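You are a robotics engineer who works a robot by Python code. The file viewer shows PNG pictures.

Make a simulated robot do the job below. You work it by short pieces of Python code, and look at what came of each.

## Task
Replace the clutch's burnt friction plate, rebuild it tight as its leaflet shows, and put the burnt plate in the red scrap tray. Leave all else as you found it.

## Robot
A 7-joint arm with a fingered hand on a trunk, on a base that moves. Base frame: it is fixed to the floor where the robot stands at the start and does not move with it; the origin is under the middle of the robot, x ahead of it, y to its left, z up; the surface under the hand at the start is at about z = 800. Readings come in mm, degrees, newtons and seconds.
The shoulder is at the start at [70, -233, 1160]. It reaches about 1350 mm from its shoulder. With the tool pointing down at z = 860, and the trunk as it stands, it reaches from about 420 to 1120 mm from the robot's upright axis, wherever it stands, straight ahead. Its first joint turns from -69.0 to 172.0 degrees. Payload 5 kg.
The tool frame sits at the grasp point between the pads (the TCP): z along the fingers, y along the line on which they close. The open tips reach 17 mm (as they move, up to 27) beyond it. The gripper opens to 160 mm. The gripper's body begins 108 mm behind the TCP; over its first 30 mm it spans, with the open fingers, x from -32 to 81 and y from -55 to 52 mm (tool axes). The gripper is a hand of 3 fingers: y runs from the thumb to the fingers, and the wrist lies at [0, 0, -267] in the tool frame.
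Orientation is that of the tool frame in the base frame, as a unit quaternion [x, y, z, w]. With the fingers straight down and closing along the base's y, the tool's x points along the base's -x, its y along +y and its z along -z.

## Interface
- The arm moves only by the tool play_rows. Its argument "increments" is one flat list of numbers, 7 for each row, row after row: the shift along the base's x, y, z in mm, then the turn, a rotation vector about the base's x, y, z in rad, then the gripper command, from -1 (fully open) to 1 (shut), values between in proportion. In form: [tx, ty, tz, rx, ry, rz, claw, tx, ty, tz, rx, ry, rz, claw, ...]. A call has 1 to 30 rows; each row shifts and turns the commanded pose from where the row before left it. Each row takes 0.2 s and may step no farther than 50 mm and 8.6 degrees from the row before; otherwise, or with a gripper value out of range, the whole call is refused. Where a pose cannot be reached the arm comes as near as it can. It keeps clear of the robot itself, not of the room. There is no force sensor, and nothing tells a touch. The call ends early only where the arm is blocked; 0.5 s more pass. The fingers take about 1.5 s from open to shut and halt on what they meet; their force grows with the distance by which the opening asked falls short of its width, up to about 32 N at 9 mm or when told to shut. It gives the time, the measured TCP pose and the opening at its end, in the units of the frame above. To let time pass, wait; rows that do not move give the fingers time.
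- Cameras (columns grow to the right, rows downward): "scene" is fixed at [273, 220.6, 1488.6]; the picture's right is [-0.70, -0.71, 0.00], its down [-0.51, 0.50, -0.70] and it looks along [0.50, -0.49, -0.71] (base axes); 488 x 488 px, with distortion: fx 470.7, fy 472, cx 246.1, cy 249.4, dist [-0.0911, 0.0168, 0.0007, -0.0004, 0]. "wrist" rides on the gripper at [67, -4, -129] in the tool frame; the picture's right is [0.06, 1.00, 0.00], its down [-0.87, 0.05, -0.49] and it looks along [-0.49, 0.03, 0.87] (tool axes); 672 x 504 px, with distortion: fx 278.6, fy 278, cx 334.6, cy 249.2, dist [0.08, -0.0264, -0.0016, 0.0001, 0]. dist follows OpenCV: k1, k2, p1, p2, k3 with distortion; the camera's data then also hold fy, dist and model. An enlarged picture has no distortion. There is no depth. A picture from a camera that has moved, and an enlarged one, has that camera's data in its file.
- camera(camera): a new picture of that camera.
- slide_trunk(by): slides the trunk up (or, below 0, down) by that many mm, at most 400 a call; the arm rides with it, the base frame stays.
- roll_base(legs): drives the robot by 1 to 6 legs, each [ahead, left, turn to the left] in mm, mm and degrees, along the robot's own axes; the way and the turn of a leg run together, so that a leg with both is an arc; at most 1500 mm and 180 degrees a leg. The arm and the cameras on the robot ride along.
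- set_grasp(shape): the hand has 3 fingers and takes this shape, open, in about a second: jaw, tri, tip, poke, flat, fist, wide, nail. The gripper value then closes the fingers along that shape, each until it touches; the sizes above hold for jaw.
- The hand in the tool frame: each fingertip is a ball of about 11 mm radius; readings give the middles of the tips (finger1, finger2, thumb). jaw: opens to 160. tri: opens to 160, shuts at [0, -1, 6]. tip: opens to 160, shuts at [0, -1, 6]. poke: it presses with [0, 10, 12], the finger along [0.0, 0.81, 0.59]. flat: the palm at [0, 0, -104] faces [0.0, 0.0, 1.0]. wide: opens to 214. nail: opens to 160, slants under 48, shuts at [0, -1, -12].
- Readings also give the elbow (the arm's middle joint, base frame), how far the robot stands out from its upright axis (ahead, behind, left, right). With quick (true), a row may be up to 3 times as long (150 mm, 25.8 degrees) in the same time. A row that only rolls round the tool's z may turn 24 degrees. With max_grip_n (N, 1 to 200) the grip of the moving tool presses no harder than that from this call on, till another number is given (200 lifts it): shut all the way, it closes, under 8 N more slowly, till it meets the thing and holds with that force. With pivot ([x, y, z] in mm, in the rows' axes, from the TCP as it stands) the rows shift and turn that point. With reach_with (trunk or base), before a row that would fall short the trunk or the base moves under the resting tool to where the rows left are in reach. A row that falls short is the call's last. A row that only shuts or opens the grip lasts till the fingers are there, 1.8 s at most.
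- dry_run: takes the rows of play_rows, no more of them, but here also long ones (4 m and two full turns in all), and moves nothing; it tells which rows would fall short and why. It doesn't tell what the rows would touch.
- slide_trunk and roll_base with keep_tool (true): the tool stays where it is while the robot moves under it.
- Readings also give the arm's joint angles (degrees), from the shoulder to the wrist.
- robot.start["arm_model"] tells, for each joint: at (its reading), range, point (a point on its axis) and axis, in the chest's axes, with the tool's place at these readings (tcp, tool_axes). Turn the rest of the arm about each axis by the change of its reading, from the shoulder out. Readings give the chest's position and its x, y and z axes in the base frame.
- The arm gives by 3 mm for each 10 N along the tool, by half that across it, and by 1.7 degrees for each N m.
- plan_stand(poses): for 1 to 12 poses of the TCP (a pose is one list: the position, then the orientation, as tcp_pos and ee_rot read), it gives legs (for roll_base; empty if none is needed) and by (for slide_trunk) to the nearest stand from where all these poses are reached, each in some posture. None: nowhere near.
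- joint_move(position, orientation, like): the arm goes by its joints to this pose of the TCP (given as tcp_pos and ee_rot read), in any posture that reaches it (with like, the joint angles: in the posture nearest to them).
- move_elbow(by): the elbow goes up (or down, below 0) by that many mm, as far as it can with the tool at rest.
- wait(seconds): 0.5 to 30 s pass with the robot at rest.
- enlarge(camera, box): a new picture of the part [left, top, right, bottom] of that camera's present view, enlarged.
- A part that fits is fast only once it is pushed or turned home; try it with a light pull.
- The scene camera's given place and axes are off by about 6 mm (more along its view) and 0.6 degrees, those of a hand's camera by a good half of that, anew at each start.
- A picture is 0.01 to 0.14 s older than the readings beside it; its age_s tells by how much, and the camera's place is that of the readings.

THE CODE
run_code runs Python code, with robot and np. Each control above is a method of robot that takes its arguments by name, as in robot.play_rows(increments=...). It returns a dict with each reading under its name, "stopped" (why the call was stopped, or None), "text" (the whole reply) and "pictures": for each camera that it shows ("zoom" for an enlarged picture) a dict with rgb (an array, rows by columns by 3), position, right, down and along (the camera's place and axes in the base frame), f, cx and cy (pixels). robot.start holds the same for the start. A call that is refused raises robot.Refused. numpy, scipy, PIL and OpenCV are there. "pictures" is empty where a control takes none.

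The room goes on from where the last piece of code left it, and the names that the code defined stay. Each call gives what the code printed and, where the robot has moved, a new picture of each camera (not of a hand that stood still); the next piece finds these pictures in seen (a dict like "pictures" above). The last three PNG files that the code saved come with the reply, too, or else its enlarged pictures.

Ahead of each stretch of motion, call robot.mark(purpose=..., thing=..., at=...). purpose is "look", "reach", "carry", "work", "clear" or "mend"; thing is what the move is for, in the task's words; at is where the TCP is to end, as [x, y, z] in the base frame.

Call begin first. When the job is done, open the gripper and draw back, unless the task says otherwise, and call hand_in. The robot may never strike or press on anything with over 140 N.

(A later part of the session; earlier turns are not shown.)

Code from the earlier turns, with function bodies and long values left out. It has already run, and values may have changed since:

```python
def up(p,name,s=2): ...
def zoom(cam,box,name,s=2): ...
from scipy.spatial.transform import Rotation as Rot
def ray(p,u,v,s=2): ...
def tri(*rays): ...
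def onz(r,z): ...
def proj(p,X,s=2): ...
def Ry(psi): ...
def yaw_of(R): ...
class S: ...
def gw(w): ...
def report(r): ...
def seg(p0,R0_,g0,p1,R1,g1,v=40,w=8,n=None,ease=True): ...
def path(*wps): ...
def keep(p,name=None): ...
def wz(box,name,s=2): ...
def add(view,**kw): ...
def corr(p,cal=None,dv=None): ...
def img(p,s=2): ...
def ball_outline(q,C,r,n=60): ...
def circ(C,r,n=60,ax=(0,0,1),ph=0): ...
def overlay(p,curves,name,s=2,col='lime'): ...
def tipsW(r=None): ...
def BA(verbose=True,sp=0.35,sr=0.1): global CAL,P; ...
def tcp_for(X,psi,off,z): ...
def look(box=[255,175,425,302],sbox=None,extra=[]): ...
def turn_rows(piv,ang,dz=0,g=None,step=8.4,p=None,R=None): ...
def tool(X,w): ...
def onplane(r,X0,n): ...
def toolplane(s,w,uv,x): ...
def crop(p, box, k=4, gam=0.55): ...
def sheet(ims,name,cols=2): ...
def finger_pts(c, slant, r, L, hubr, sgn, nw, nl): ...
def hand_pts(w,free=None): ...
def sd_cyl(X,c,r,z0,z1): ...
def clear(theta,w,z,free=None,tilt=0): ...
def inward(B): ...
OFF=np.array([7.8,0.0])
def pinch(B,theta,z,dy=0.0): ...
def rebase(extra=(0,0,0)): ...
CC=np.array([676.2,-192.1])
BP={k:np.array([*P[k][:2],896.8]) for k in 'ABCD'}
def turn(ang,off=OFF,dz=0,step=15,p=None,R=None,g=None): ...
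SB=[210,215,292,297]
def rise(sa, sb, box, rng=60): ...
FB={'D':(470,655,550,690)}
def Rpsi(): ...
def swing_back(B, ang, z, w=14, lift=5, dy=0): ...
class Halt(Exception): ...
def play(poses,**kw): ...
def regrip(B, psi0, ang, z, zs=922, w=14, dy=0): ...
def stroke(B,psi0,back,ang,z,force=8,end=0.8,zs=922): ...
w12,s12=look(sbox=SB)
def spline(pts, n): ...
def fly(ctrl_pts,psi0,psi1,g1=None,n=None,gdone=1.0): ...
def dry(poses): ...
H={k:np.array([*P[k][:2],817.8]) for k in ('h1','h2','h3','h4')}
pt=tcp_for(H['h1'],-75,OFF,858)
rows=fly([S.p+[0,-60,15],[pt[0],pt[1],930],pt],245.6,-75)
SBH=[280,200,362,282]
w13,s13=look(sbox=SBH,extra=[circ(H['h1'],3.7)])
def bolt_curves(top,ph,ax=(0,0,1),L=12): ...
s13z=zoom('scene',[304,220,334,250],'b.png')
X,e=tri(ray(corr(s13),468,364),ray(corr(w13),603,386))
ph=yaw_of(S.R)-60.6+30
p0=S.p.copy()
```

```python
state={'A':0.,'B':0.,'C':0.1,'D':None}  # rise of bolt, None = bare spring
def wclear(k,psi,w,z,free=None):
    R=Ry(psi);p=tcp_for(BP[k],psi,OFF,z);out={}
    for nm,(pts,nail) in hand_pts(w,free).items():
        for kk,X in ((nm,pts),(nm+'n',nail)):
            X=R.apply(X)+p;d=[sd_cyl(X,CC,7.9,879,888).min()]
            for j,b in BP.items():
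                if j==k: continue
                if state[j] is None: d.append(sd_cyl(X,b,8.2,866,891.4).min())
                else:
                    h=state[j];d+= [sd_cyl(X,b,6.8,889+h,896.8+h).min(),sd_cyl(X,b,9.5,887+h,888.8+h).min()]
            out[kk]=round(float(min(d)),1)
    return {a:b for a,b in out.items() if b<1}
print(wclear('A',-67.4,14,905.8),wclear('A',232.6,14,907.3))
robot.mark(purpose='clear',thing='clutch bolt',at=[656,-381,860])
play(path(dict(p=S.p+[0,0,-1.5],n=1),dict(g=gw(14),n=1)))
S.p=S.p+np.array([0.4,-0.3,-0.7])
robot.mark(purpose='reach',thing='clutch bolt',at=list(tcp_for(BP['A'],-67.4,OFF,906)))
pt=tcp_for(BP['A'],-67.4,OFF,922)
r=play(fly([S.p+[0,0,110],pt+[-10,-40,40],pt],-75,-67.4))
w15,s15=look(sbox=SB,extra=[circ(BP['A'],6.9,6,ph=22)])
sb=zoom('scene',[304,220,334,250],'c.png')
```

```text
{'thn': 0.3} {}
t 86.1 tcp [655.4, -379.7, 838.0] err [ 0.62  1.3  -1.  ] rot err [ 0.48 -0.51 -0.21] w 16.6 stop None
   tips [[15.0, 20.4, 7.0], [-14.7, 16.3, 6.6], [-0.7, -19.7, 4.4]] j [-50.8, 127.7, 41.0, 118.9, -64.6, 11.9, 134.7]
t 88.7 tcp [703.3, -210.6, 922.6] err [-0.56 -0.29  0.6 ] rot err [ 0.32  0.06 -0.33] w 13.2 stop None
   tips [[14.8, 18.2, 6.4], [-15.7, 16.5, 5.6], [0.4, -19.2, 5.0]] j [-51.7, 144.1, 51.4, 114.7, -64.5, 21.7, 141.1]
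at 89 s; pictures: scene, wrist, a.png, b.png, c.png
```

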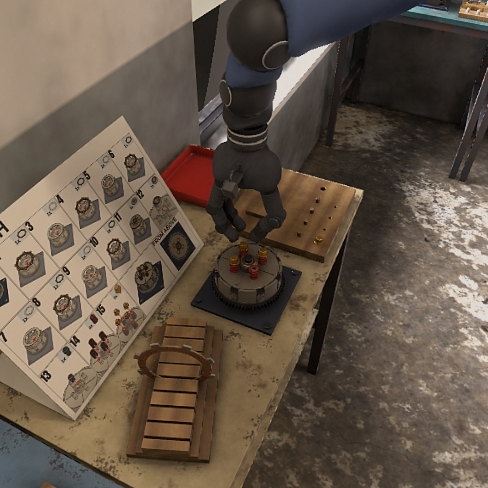

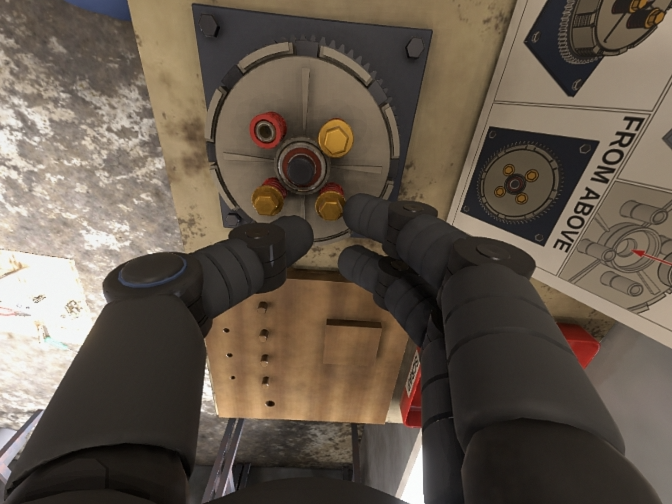

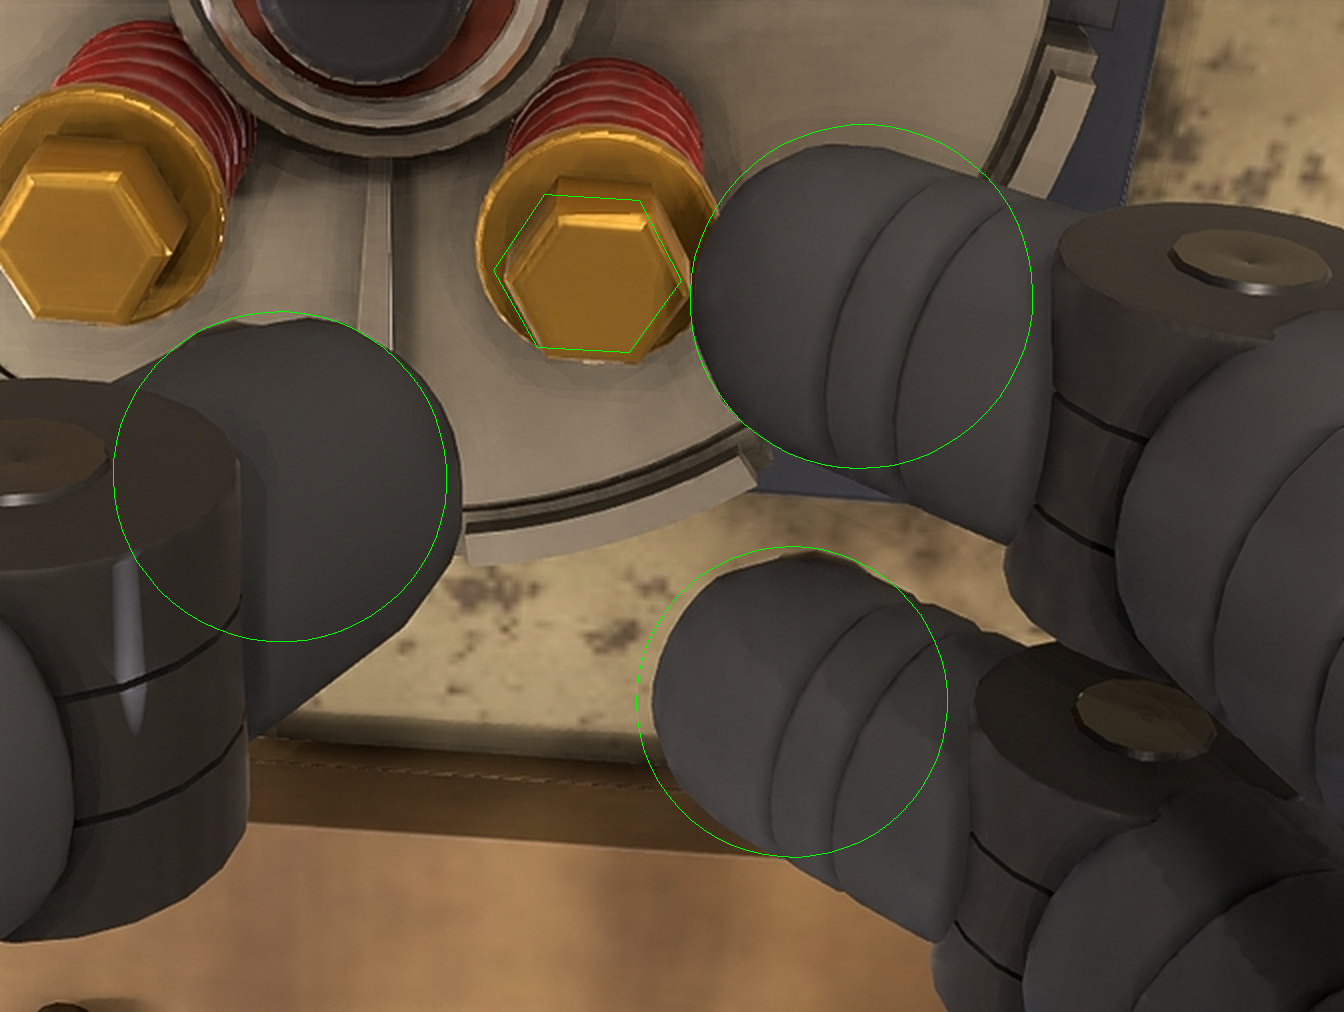

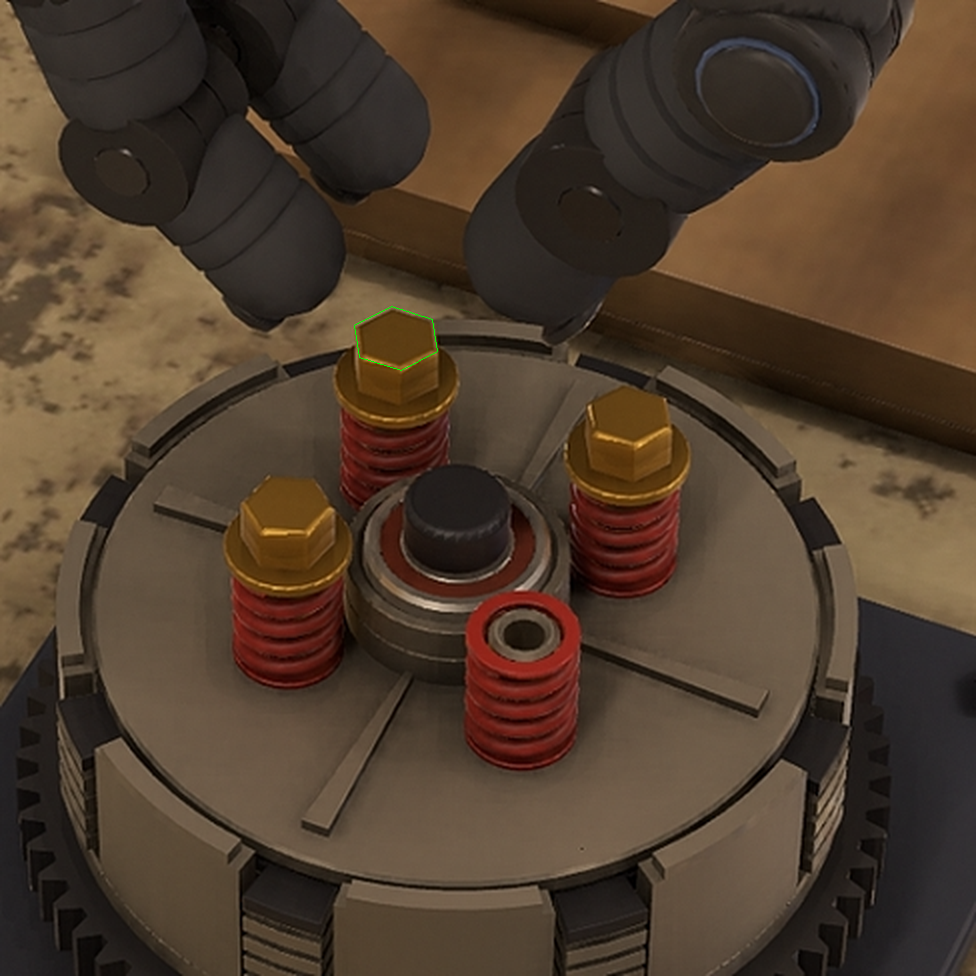

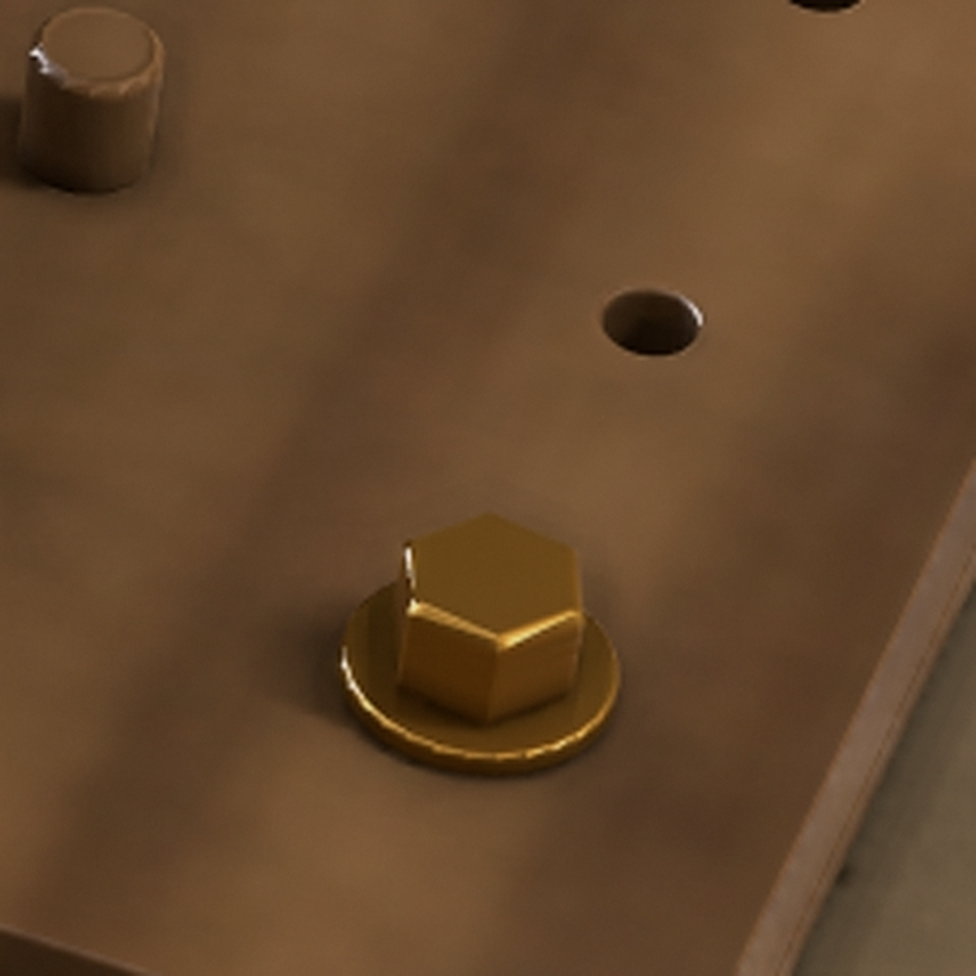

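```python
def vis_rebase(w,uv,X):
    # true TCP (x,y) from a known point seen in the wrist picture
    Y=onz(ray(corr(w),*uv),X[2]+(w['tcp'][2]-S.p[2]))
    t=w['tcp']+(X-Y);d=t-S.p;d[2]=0;print('vision offset',d);return d
d=vis_rebase(w15,(597,284),BP['A']);S.p=S.p+d
sref=s15
FB.update({'A':(345,405,430,440),'B':(575,480,660,515),'C':(235,570,320,605)})
ZS=[905.6,905.6,905.6,905.7,906.3,907.0]
def first_stroke(B,psi0,z,force=8,end=0.6,ang=300):
    top=tcp_for(B,psi0,OFF,S.p[2])
    rows=[(top+[0,0,(z-top[2])*f],Ry(psi0),S.g) for f in (0.2,0.7,1)]
    rows+=[(rows[-1][0],rows[-1][1],1.0)]
    play(rows,quick=True,max_grip_n=force)
    return play(turn(ang,dz=end,step=20),quick=True)
def rr(k):
    s=robot.enlarge(camera='scene',box=SB)['pictures']['zoom'];print(k,'rise',rise(sref,s,FB[k]));return s
robot.mark(purpose='work',thing='clutch bolt',at=list(tcp_for(BP['A'],232.6,OFF,906)))
first_stroke(BP['A'],-67.4,ZS[0],force=10);rr('A')
stroke(BP['A'],-67.4,-300,300,ZS[1],end=0.6);rr('A')
w10,s10=look(sbox=SB)
```

```text
vision offset [-1.37 -0.2   0.  ]
t 90.1 tcp [703.6, -210.8, 904.9] err [-0.26 -0.49 -0.7 ] rot err [ 0.48  0.1  -0.33] w 1.7 stop None
   tips [[15.0, 12.4, 6.7], [-14.8, 8.3, 6.5], [0.7, -13.8, 5.0]] j [-52.9, 144.3, 50.8, 114.5, -63.5, 20.4, 141.2]
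t 93.7 tcp [696.4, -209.5, 907.1] err [ 0.27 -0.19  0.9 ] rot err [ 0.1  -0.46 -0.14] w 0.1 stop None
   tips [[14.9, 11.4, 6.5], [-15.5, 6.3, 5.1], [0.0, -13.0, 5.0]] j [-48.8, 146.7, 45.1, 116.2, -58.1, 21.4, -156.8]
A rise (0.97, -0.59, 0.51)
t 99.1 tcp [704.9, -209.9, 905.7] err [1.04 0.41 0.1 ] rot err [ 0.57  0.03 -0.33] w 6.1 stop None
   tips [[14.9, 11.4, 6.5], [-15.2, 9.1, 4.5], [0.0, -15.2, 3.9]] j [-56.1, 142.5, 55.8, 114.2, -67.8, 18.9, 140.3]
t 102.8 tcp [697.3, -209.3, 906.5] err [1.17 0.01 0.3 ] rot err [ 0.1  -0.46 -0.14] w 2.3 stop None
   tips [[15.1, 10.9, 7.3], [-15.7, 6.7, 4.9], [-0.4, -13.9, 5.5]] j [-49.0, 146.8, 45.3, 116.2, -58.3, 21.1, -156.7]
A rise (1.93, -0.59, 0.47)
at 103 s; pictures: scene, wrist, a.png, b.png
```

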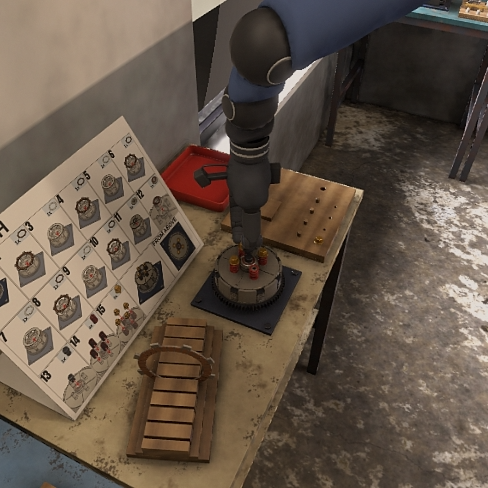

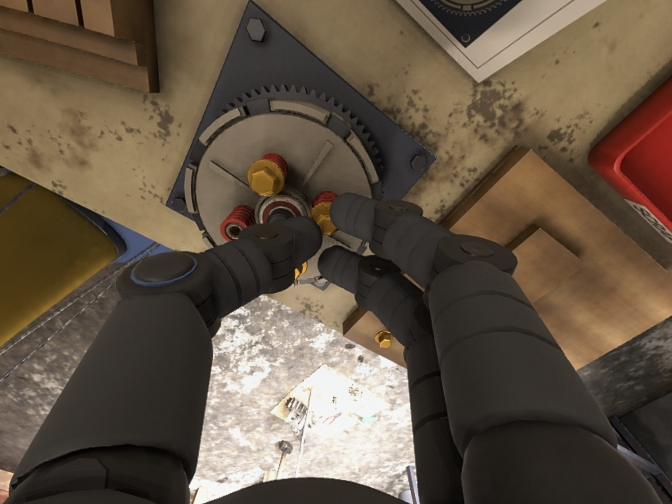

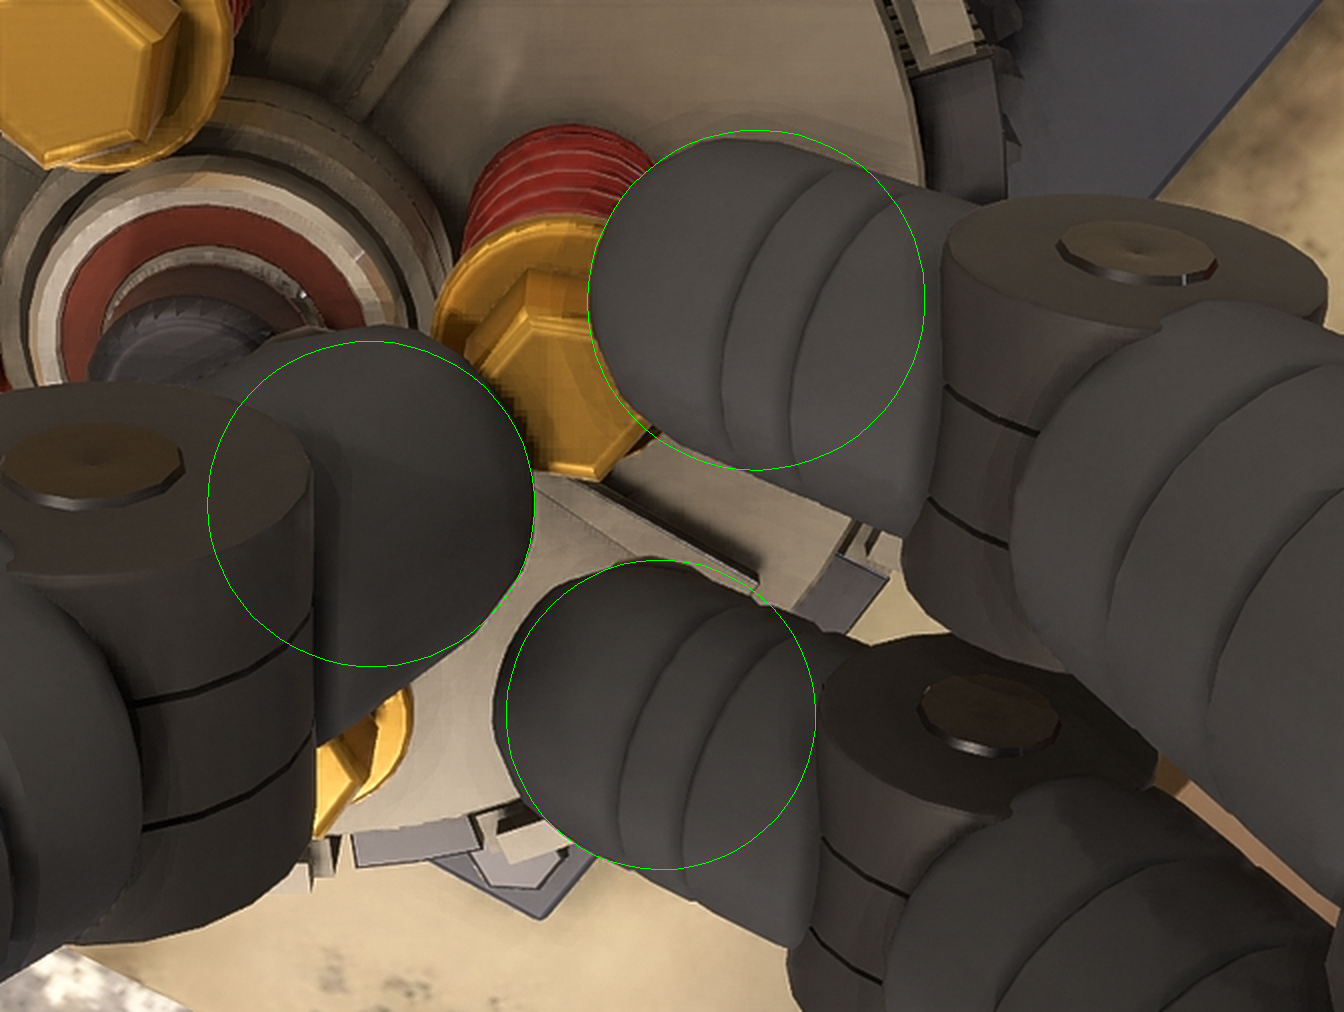

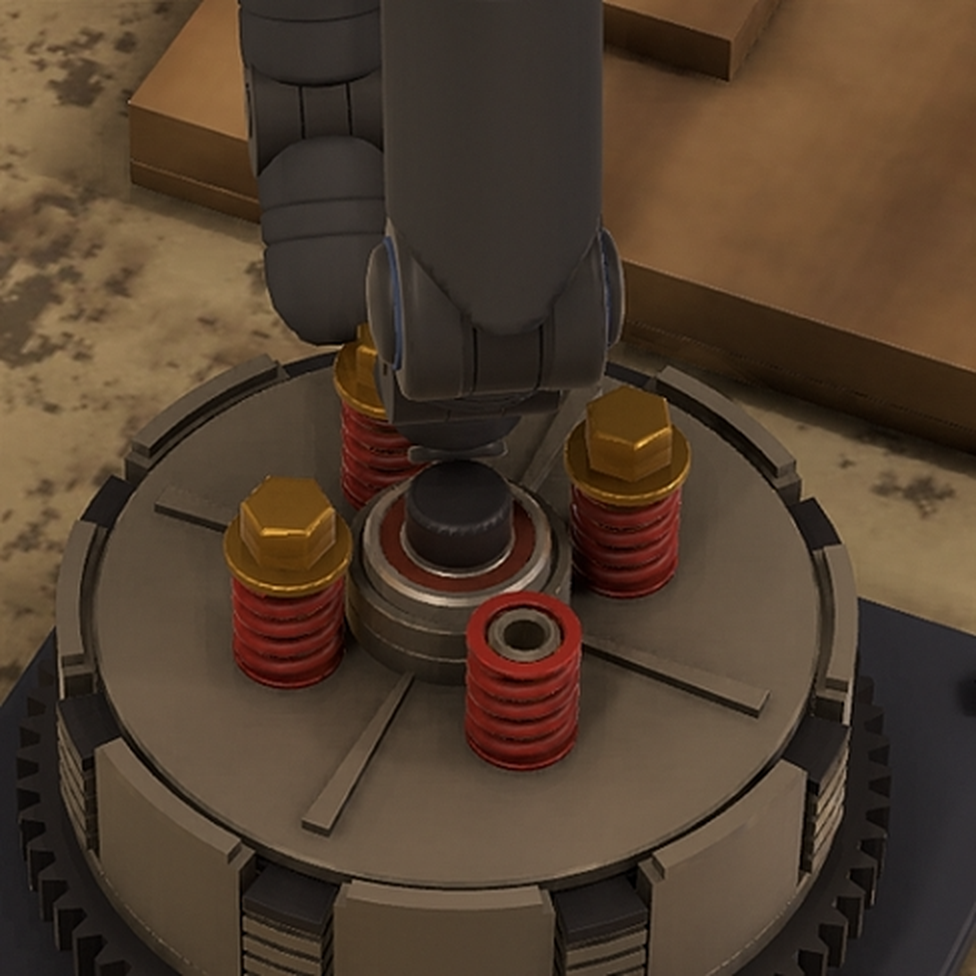

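```python
for z,e in ((906.3,0.8),(906.5,0.8),(906.8,0.8),(907.2,0.6)):
    stroke(BP['A'],-67.4,-300,300,z,end=e);rr('A')
w10,s10=look(sbox=SB)
```

```text
t 108.2 tcp [705.4, -209.7, 905.6] err [ 1.54  0.61 -0.7 ] rot err [ 0.44 -0.16 -0.43] w 3.4 stop None
   tips [[15.1, 10.9, 7.3], [-14.8, 7.9, 5.0], [0.1, -15.8, 5.2]] j [-56.3, 142.5, 56.0, 114.2, -68.0, 18.8, 140.3]
t 111.8 tcp [696.9, -208.7, 907.0] err [ 0.77  0.61 -0.1 ] rot err [ 0.1  -0.46 -0.24] w 3.2 stop None
   tips [[14.2, 9.0, 6.1], [-15.7, 4.1, 3.9], [-0.3, -14.9, 4.1]] j [-49.0, 146.8, 45.3, 116.1, -58.2, 21.2, -156.7]
A rise (2.79, -0.59, 0.45)
t 117.2 tcp [704.4, -209.2, 906.6] err [0.54 1.11 0.1 ] rot err [ 0.6  -0.13 -0.33] w 5.3 stop None
   tips [[15.6, 12.7, 6.3], [-15.4, 8.8, 5.3], [0.1, -16.0, 5.0]] j [-56.3, 142.4, 56.1, 114.3, -67.9, 18.6, 140.5]
t 121.0 tcp [697.1, -209.3, 907.3] err [0.97 0.01 0.  ] rot err [-0.   -0.26 -0.14] w 3.3 stop None
   tips [[15.0, 11.4, 5.6], [-15.2, 4.4, 4.5], [0.2, -14.3, 4.0]] j [-48.9, 146.9, 45.2, 116.1, -58.2, 21.4, -156.8]
A rise (3.43, -0.59, 0.5)
t 126.4 tcp [703.7, -209.8, 906.7] err [-0.16  0.51 -0.1 ] rot err [ 0.54 -0.22 -0.33] w 4.3 stop None
   tips [[15.2, 13.2, 6.4], [-15.2, 7.8, 6.4], [-0.2, -15.9, 4.7]] j [-56.1, 142.4, 56.0, 114.4, -67.9, 18.7, 140.5]
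t 130.1 tcp [696.3, -209.7, 909.1] err [ 0.17 -0.39  1.5 ] rot err [ 0.05 -0.36 -0.14] w 3.5 stop None
   tips [[14.9, 10.1, 6.6], [-15.0, 5.6, 4.7], [-0.5, -14.3, 5.5]] j [-48.9, 146.7, 45.3, 116.1, -58.3, 21.5, -156.8]
A rise (3.0, -0.59, 0.45)
t 135.8 tcp [705.0, -210.3, 909.3] err [1.14 0.01 2.1 ] rot err [ 0.7  -0.19 -0.43] w 5.7 stop None
   tips [[15.7, 11.0, 6.4], [-16.0, 7.8, 5.1], [0.2, -16.9, 4.6]] j [-56.0, 142.4, 56.0, 114.2, -67.9, 19.0, 140.5]
t 139.4 tcp [696.5, -209.4, 909.1] err [ 0.37 -0.09  1.3 ] rot err [ 0.05 -0.36 -0.24] w 3.7 stop None
   tips [[14.4, 10.1, 6.7], [-15.2, 3.8, 4.9], [0.1, -15.5, 4.3]] j [-48.9, 146.8, 45.3, 116.1, -58.4, 21.3, -156.6]
A rise (5.15, -0.59, 0.43)
at 139 s; pictures: scene, wrist, a.png, b.png
```

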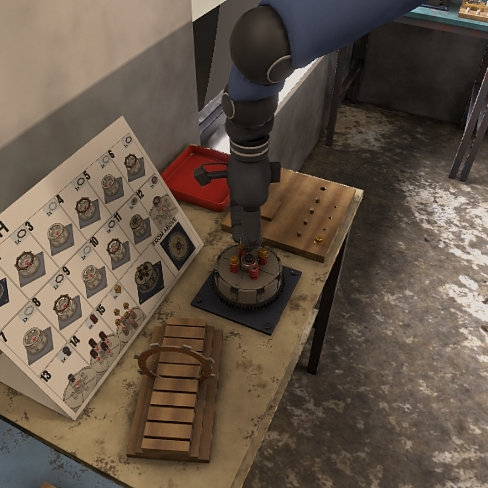

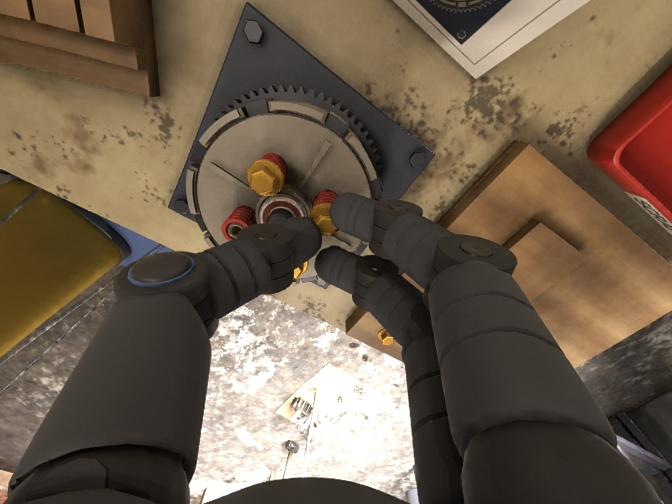

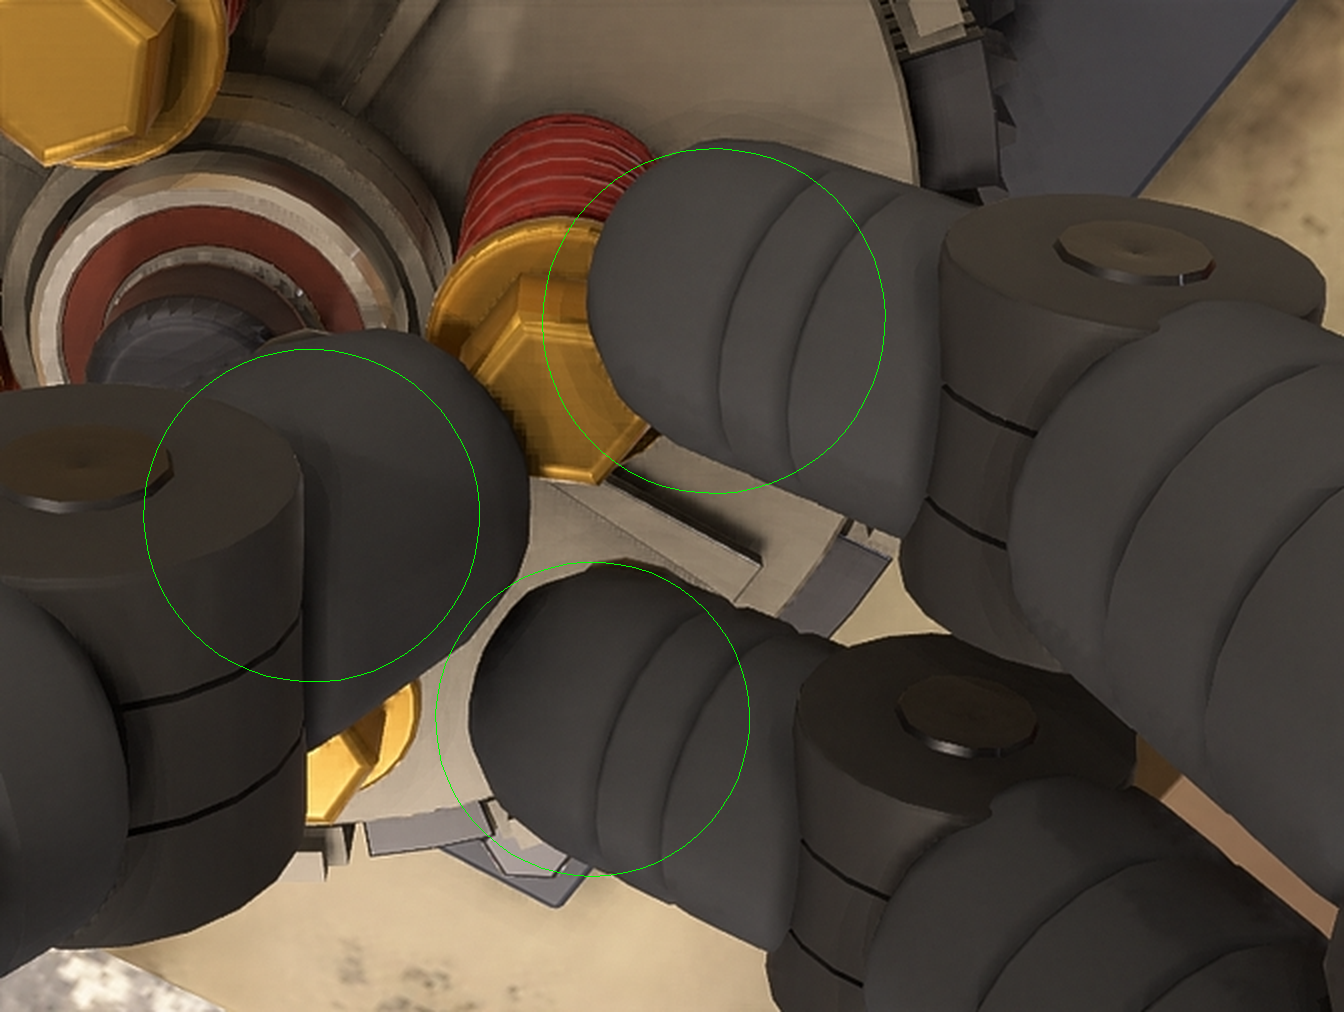

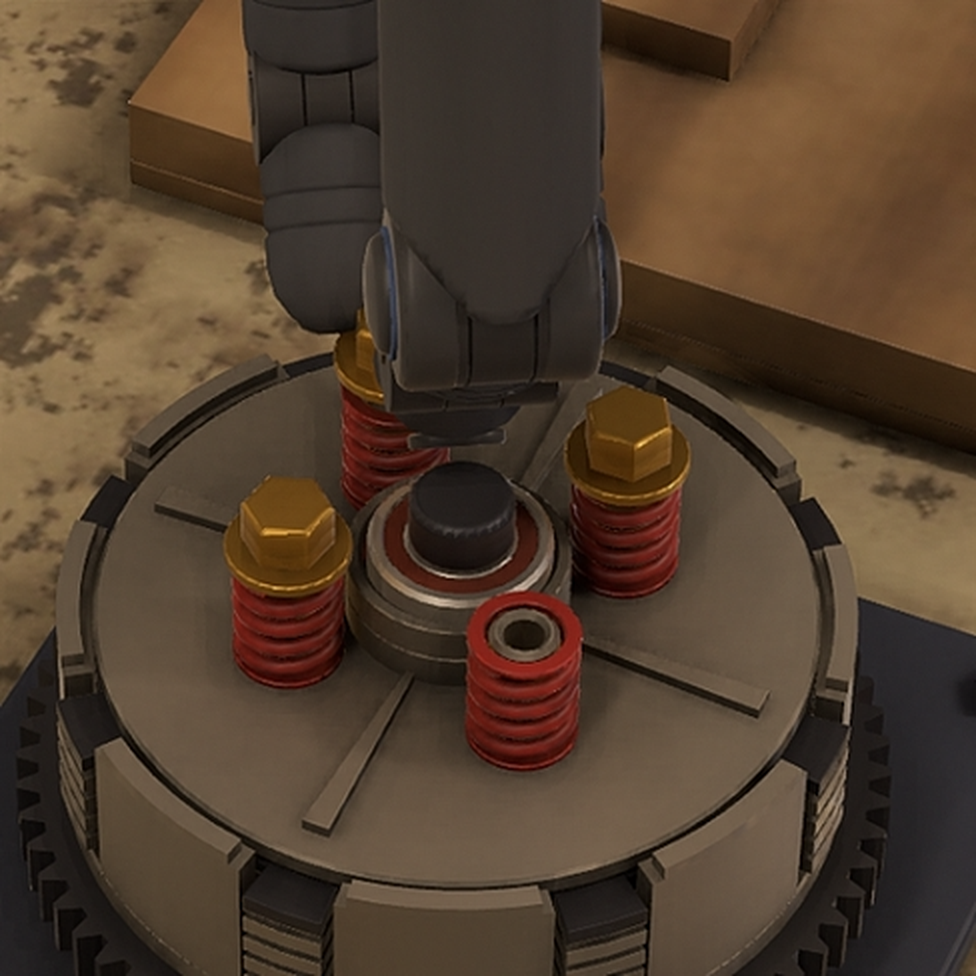

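```python
robot.mark(purpose='carry',thing='clutch bolt',at=[670,-418,838])
r=play(path(dict(p=S.p+[0,0,28],n=5)))
w12,s12=look(sbox=[210,205,292,287])
```

```text
t 140.7 tcp [696.7, -208.7, 935.1] err [ 0.57  0.61 -0.7 ] rot err [ 0.05 -0.36 -0.65] w 0.0 stop None
   tips [[14.8, 4.0, 5.2], [-15.3, 4.4, 4.8], [-0.4, -10.1, 3.0]] j [-46.6, 146.9, 45.5, 116.0, -59.2, 23.7, -156.5]
at 141 s; pictures: scene, wrist, a.png, b.png
```

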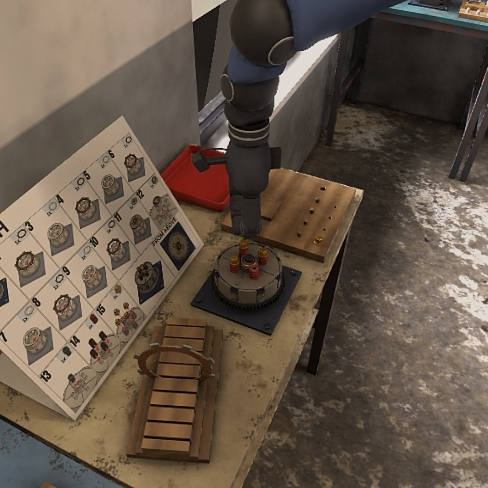

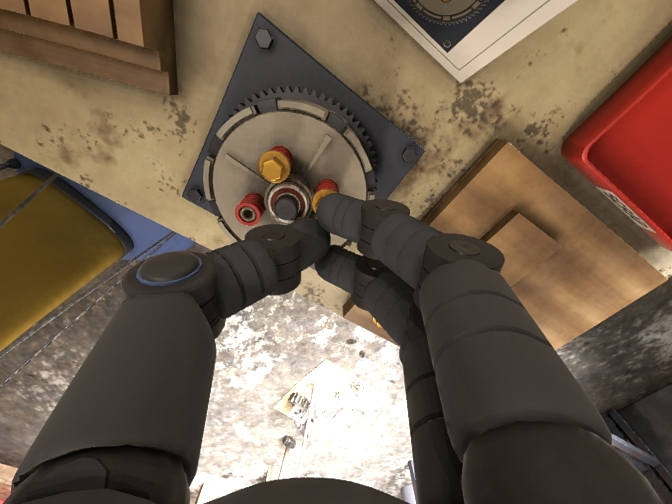

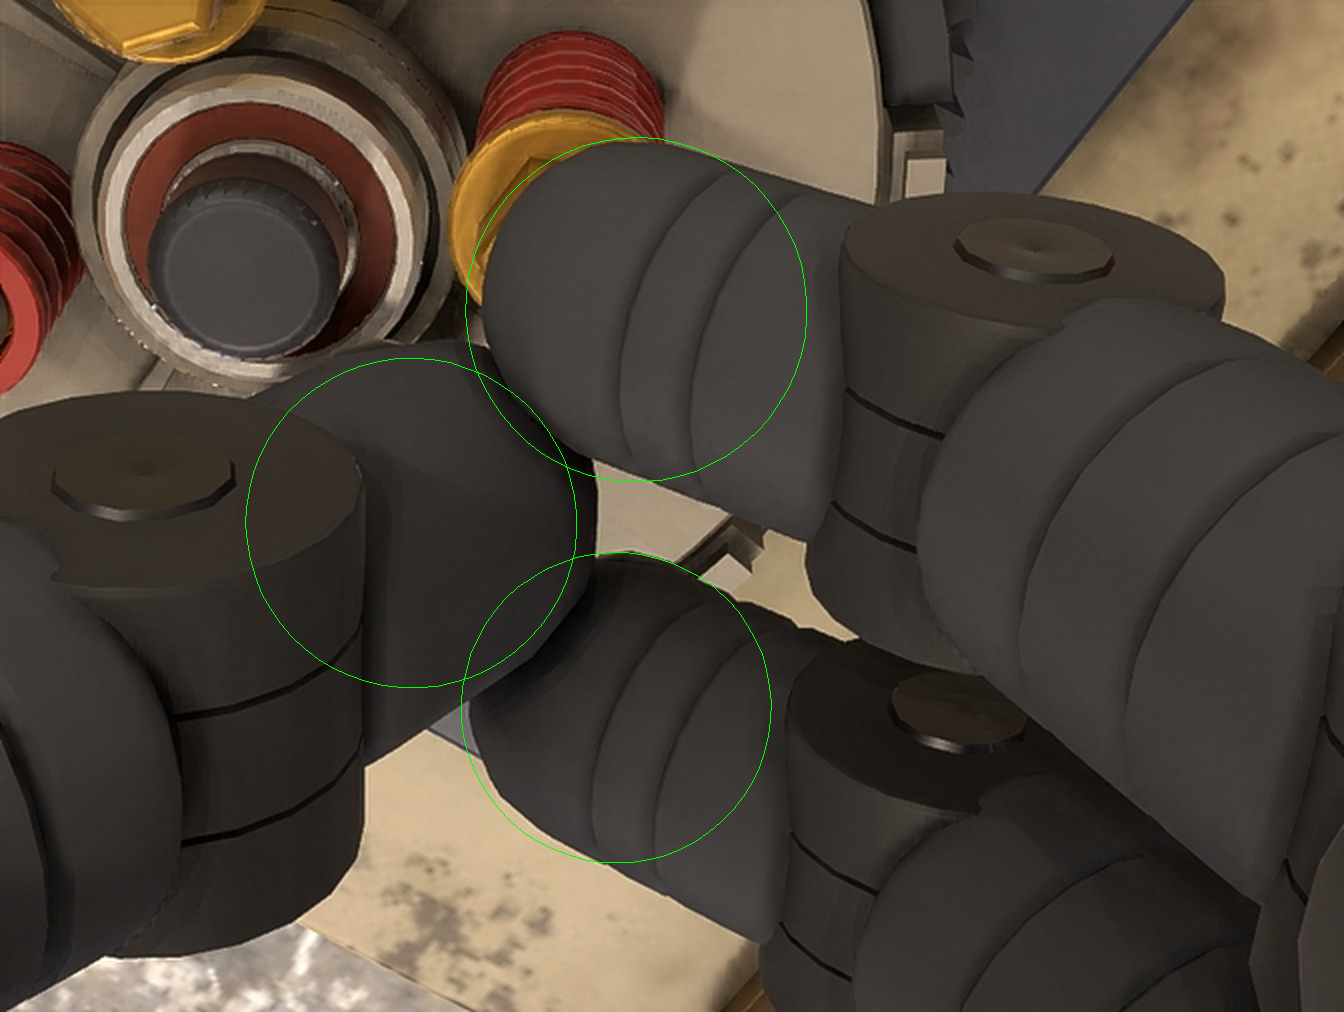

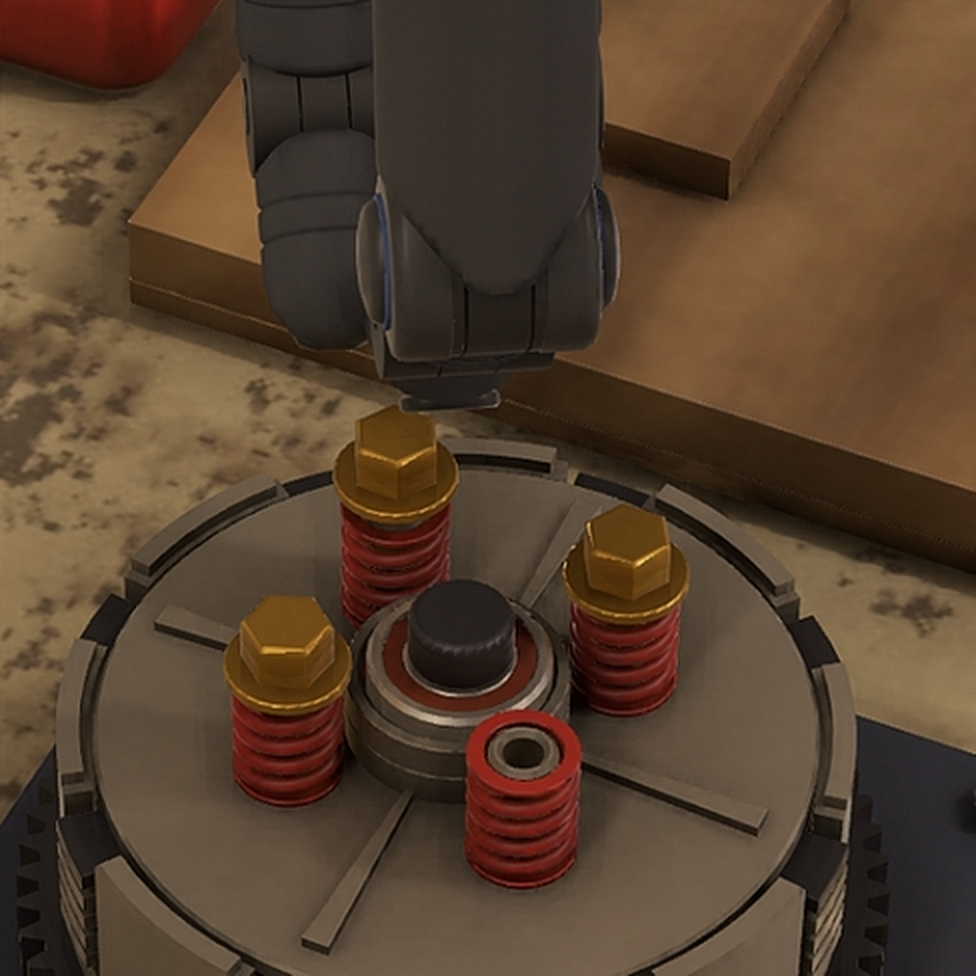

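```python
for ps in (172.6,112.6): print(ps,wclear('A',ps,14,908))
robot.mark(purpose='mend',thing='clutch bolt',at=list(tcp_for(BP['A'],232.6,OFF,909)))
S.p=S.p+np.array([0.5,0,0.3])
pt=tcp_for(BP['A'],172.6,OFF,921)
rows=fly([pt],232.6,172.6,gw(14),n=5)+[(pt+[0,0,-13*f],Ry(172.6),gw(14)) for f in (0.3,0.75,1)]
rows+=[(rows[-1][0],rows[-1][1],1.0)]
play(rows,quick=True,max_grip_n=8)
play(turn(66,dz=0.4,step=20),quick=True)
w10,s10=look(sbox=SB)
robot.mark(purpose='carry',thing='clutch bolt',at=[670,-418,838])
r=play(path(dict(p=S.p+[0,0,28],n=5)))
w12,s12=look(sbox=[210,205,292,287])
```

```text
172.6 {'f2': -2.0, 'f2n': -1.3, 'thn': -1.4}
112.6 {}
t 143.4 tcp [693.8, -202.1, 909.1] err [0.67 0.01 1.1 ] rot err [-0.36 -0.21 -0.51] w 4.7 stop None
   tips [[14.5, 11.7, 7.9], [-15.0, 9.2, 5.7], [-0.2, -15.2, 4.3]] j [-52.0, 145.3, 50.5, 116.0, -63.2, 20.2, -96.5]
t 144.8 tcp [696.8, -208.4, 908.1] err [ 0.    1.37 -0.3 ] rot err [ 0.07 -0.36 -0.19] w 4.0 stop None
   tips [[15.6, 11.3, 6.7], [-14.7, 6.2, 3.9], [0.3, -14.9, 4.2]] j [-48.5, 147.0, 44.7, 116.2, -57.6, 21.5, -162.6]
t 146.0 tcp [698.5, -209.2, 934.8] err [ 1.7   0.57 -1.6 ] rot err [ 0.07 -0.36 -0.55] w 3.8 stop None
   tips [[15.6, 11.3, 6.7], [-14.8, 8.7, 5.5], [-0.1, -15.9, 4.2]] j [-46.5, 146.7, 45.4, 115.9, -59.0, 23.8, -162.8]
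at 146 s; pictures: scene, wrist, a.png, b.png
```

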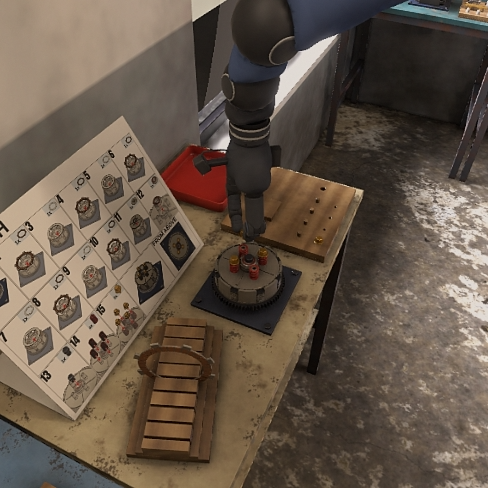

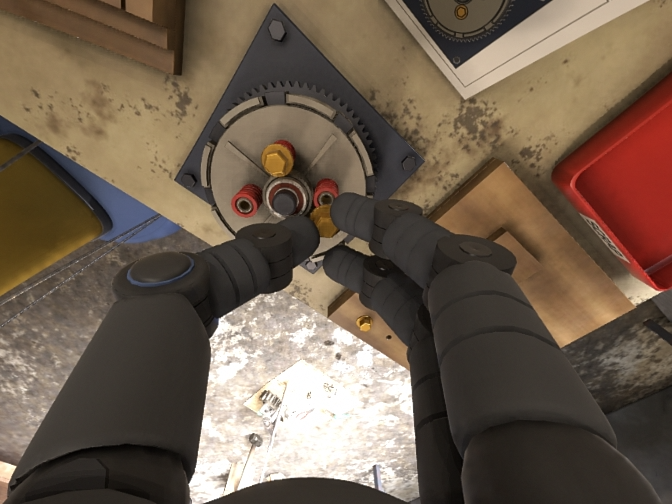

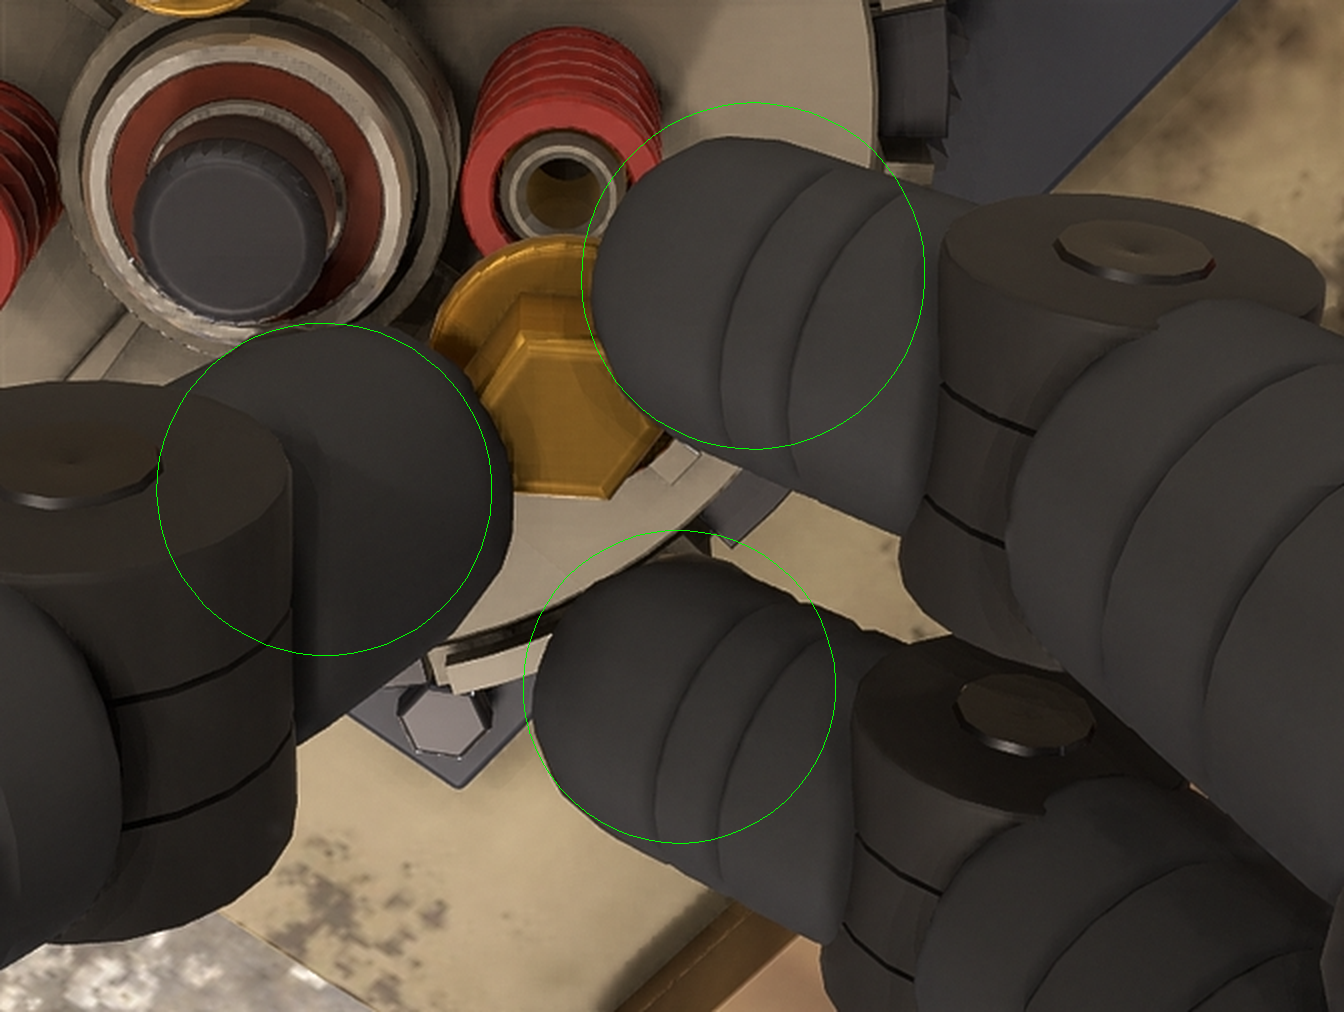

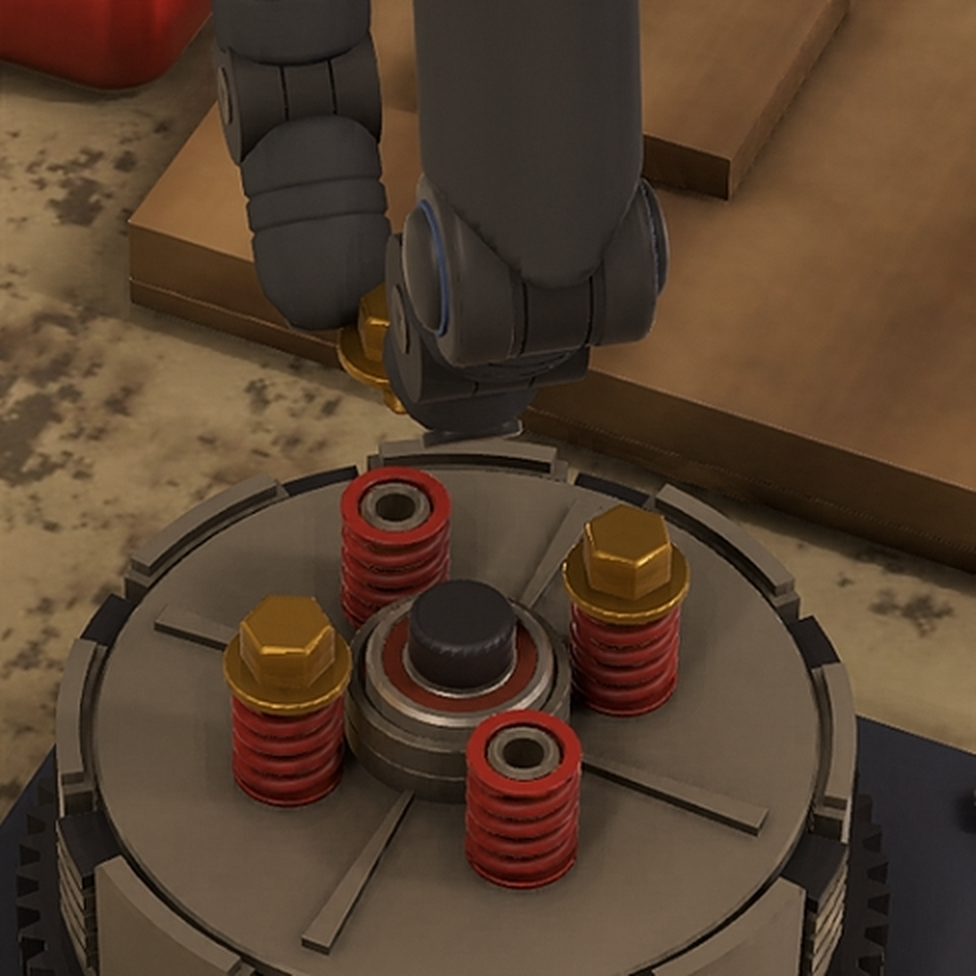

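```python
state['A']=None
def hover_hole(h,psi_now,off=(6.5,0),z=857):
    pt=tcp_for(H[h],-75,off,z)
    play(fly([S.p+[0,-60,15],[pt[0],pt[1],930],pt],psi_now,-75),quick=True)
    w=wz([255,175,425,302],'a.png');u,v=proj(corr(seen0),H[h]+[0,0,15],1)[0]
    s=zoom('scene',[int(u)-15,int(v)-15,int(u)+15,int(v)+15],'b.png')
    overlay(w,[circ(H[h],3.5)],'a.png');overlay(s,[circ(H[h],3.5),np.array([H[h],H[h]+[0,0,35]])]+[np.array([H[h]+[0,0,z]]) for z in (10,20,30)],'b.png')
    return w,s
seen0=robot.start['pictures']['scene']
w13,s13=hover_hole('h2',238.6,off=(6.3,-0.5))
```

```text
t 150.4 tcp [672.0, -415.2, 855.8] err [ 0.91  1.86 -1.2 ] rot err [ 0.36 -0.28 -0.37] w 3.9 stop None
   tips [[15.4, 10.5, 6.1], [-14.7, 7.1, 4.7], [-0.1, -15.9, 4.2]] j [-49.3, 126.0, 41.0, 115.3, -67.3, 14.0, 129.7]
at 150 s; pictures: scene, wrist, a.png, b.png
```

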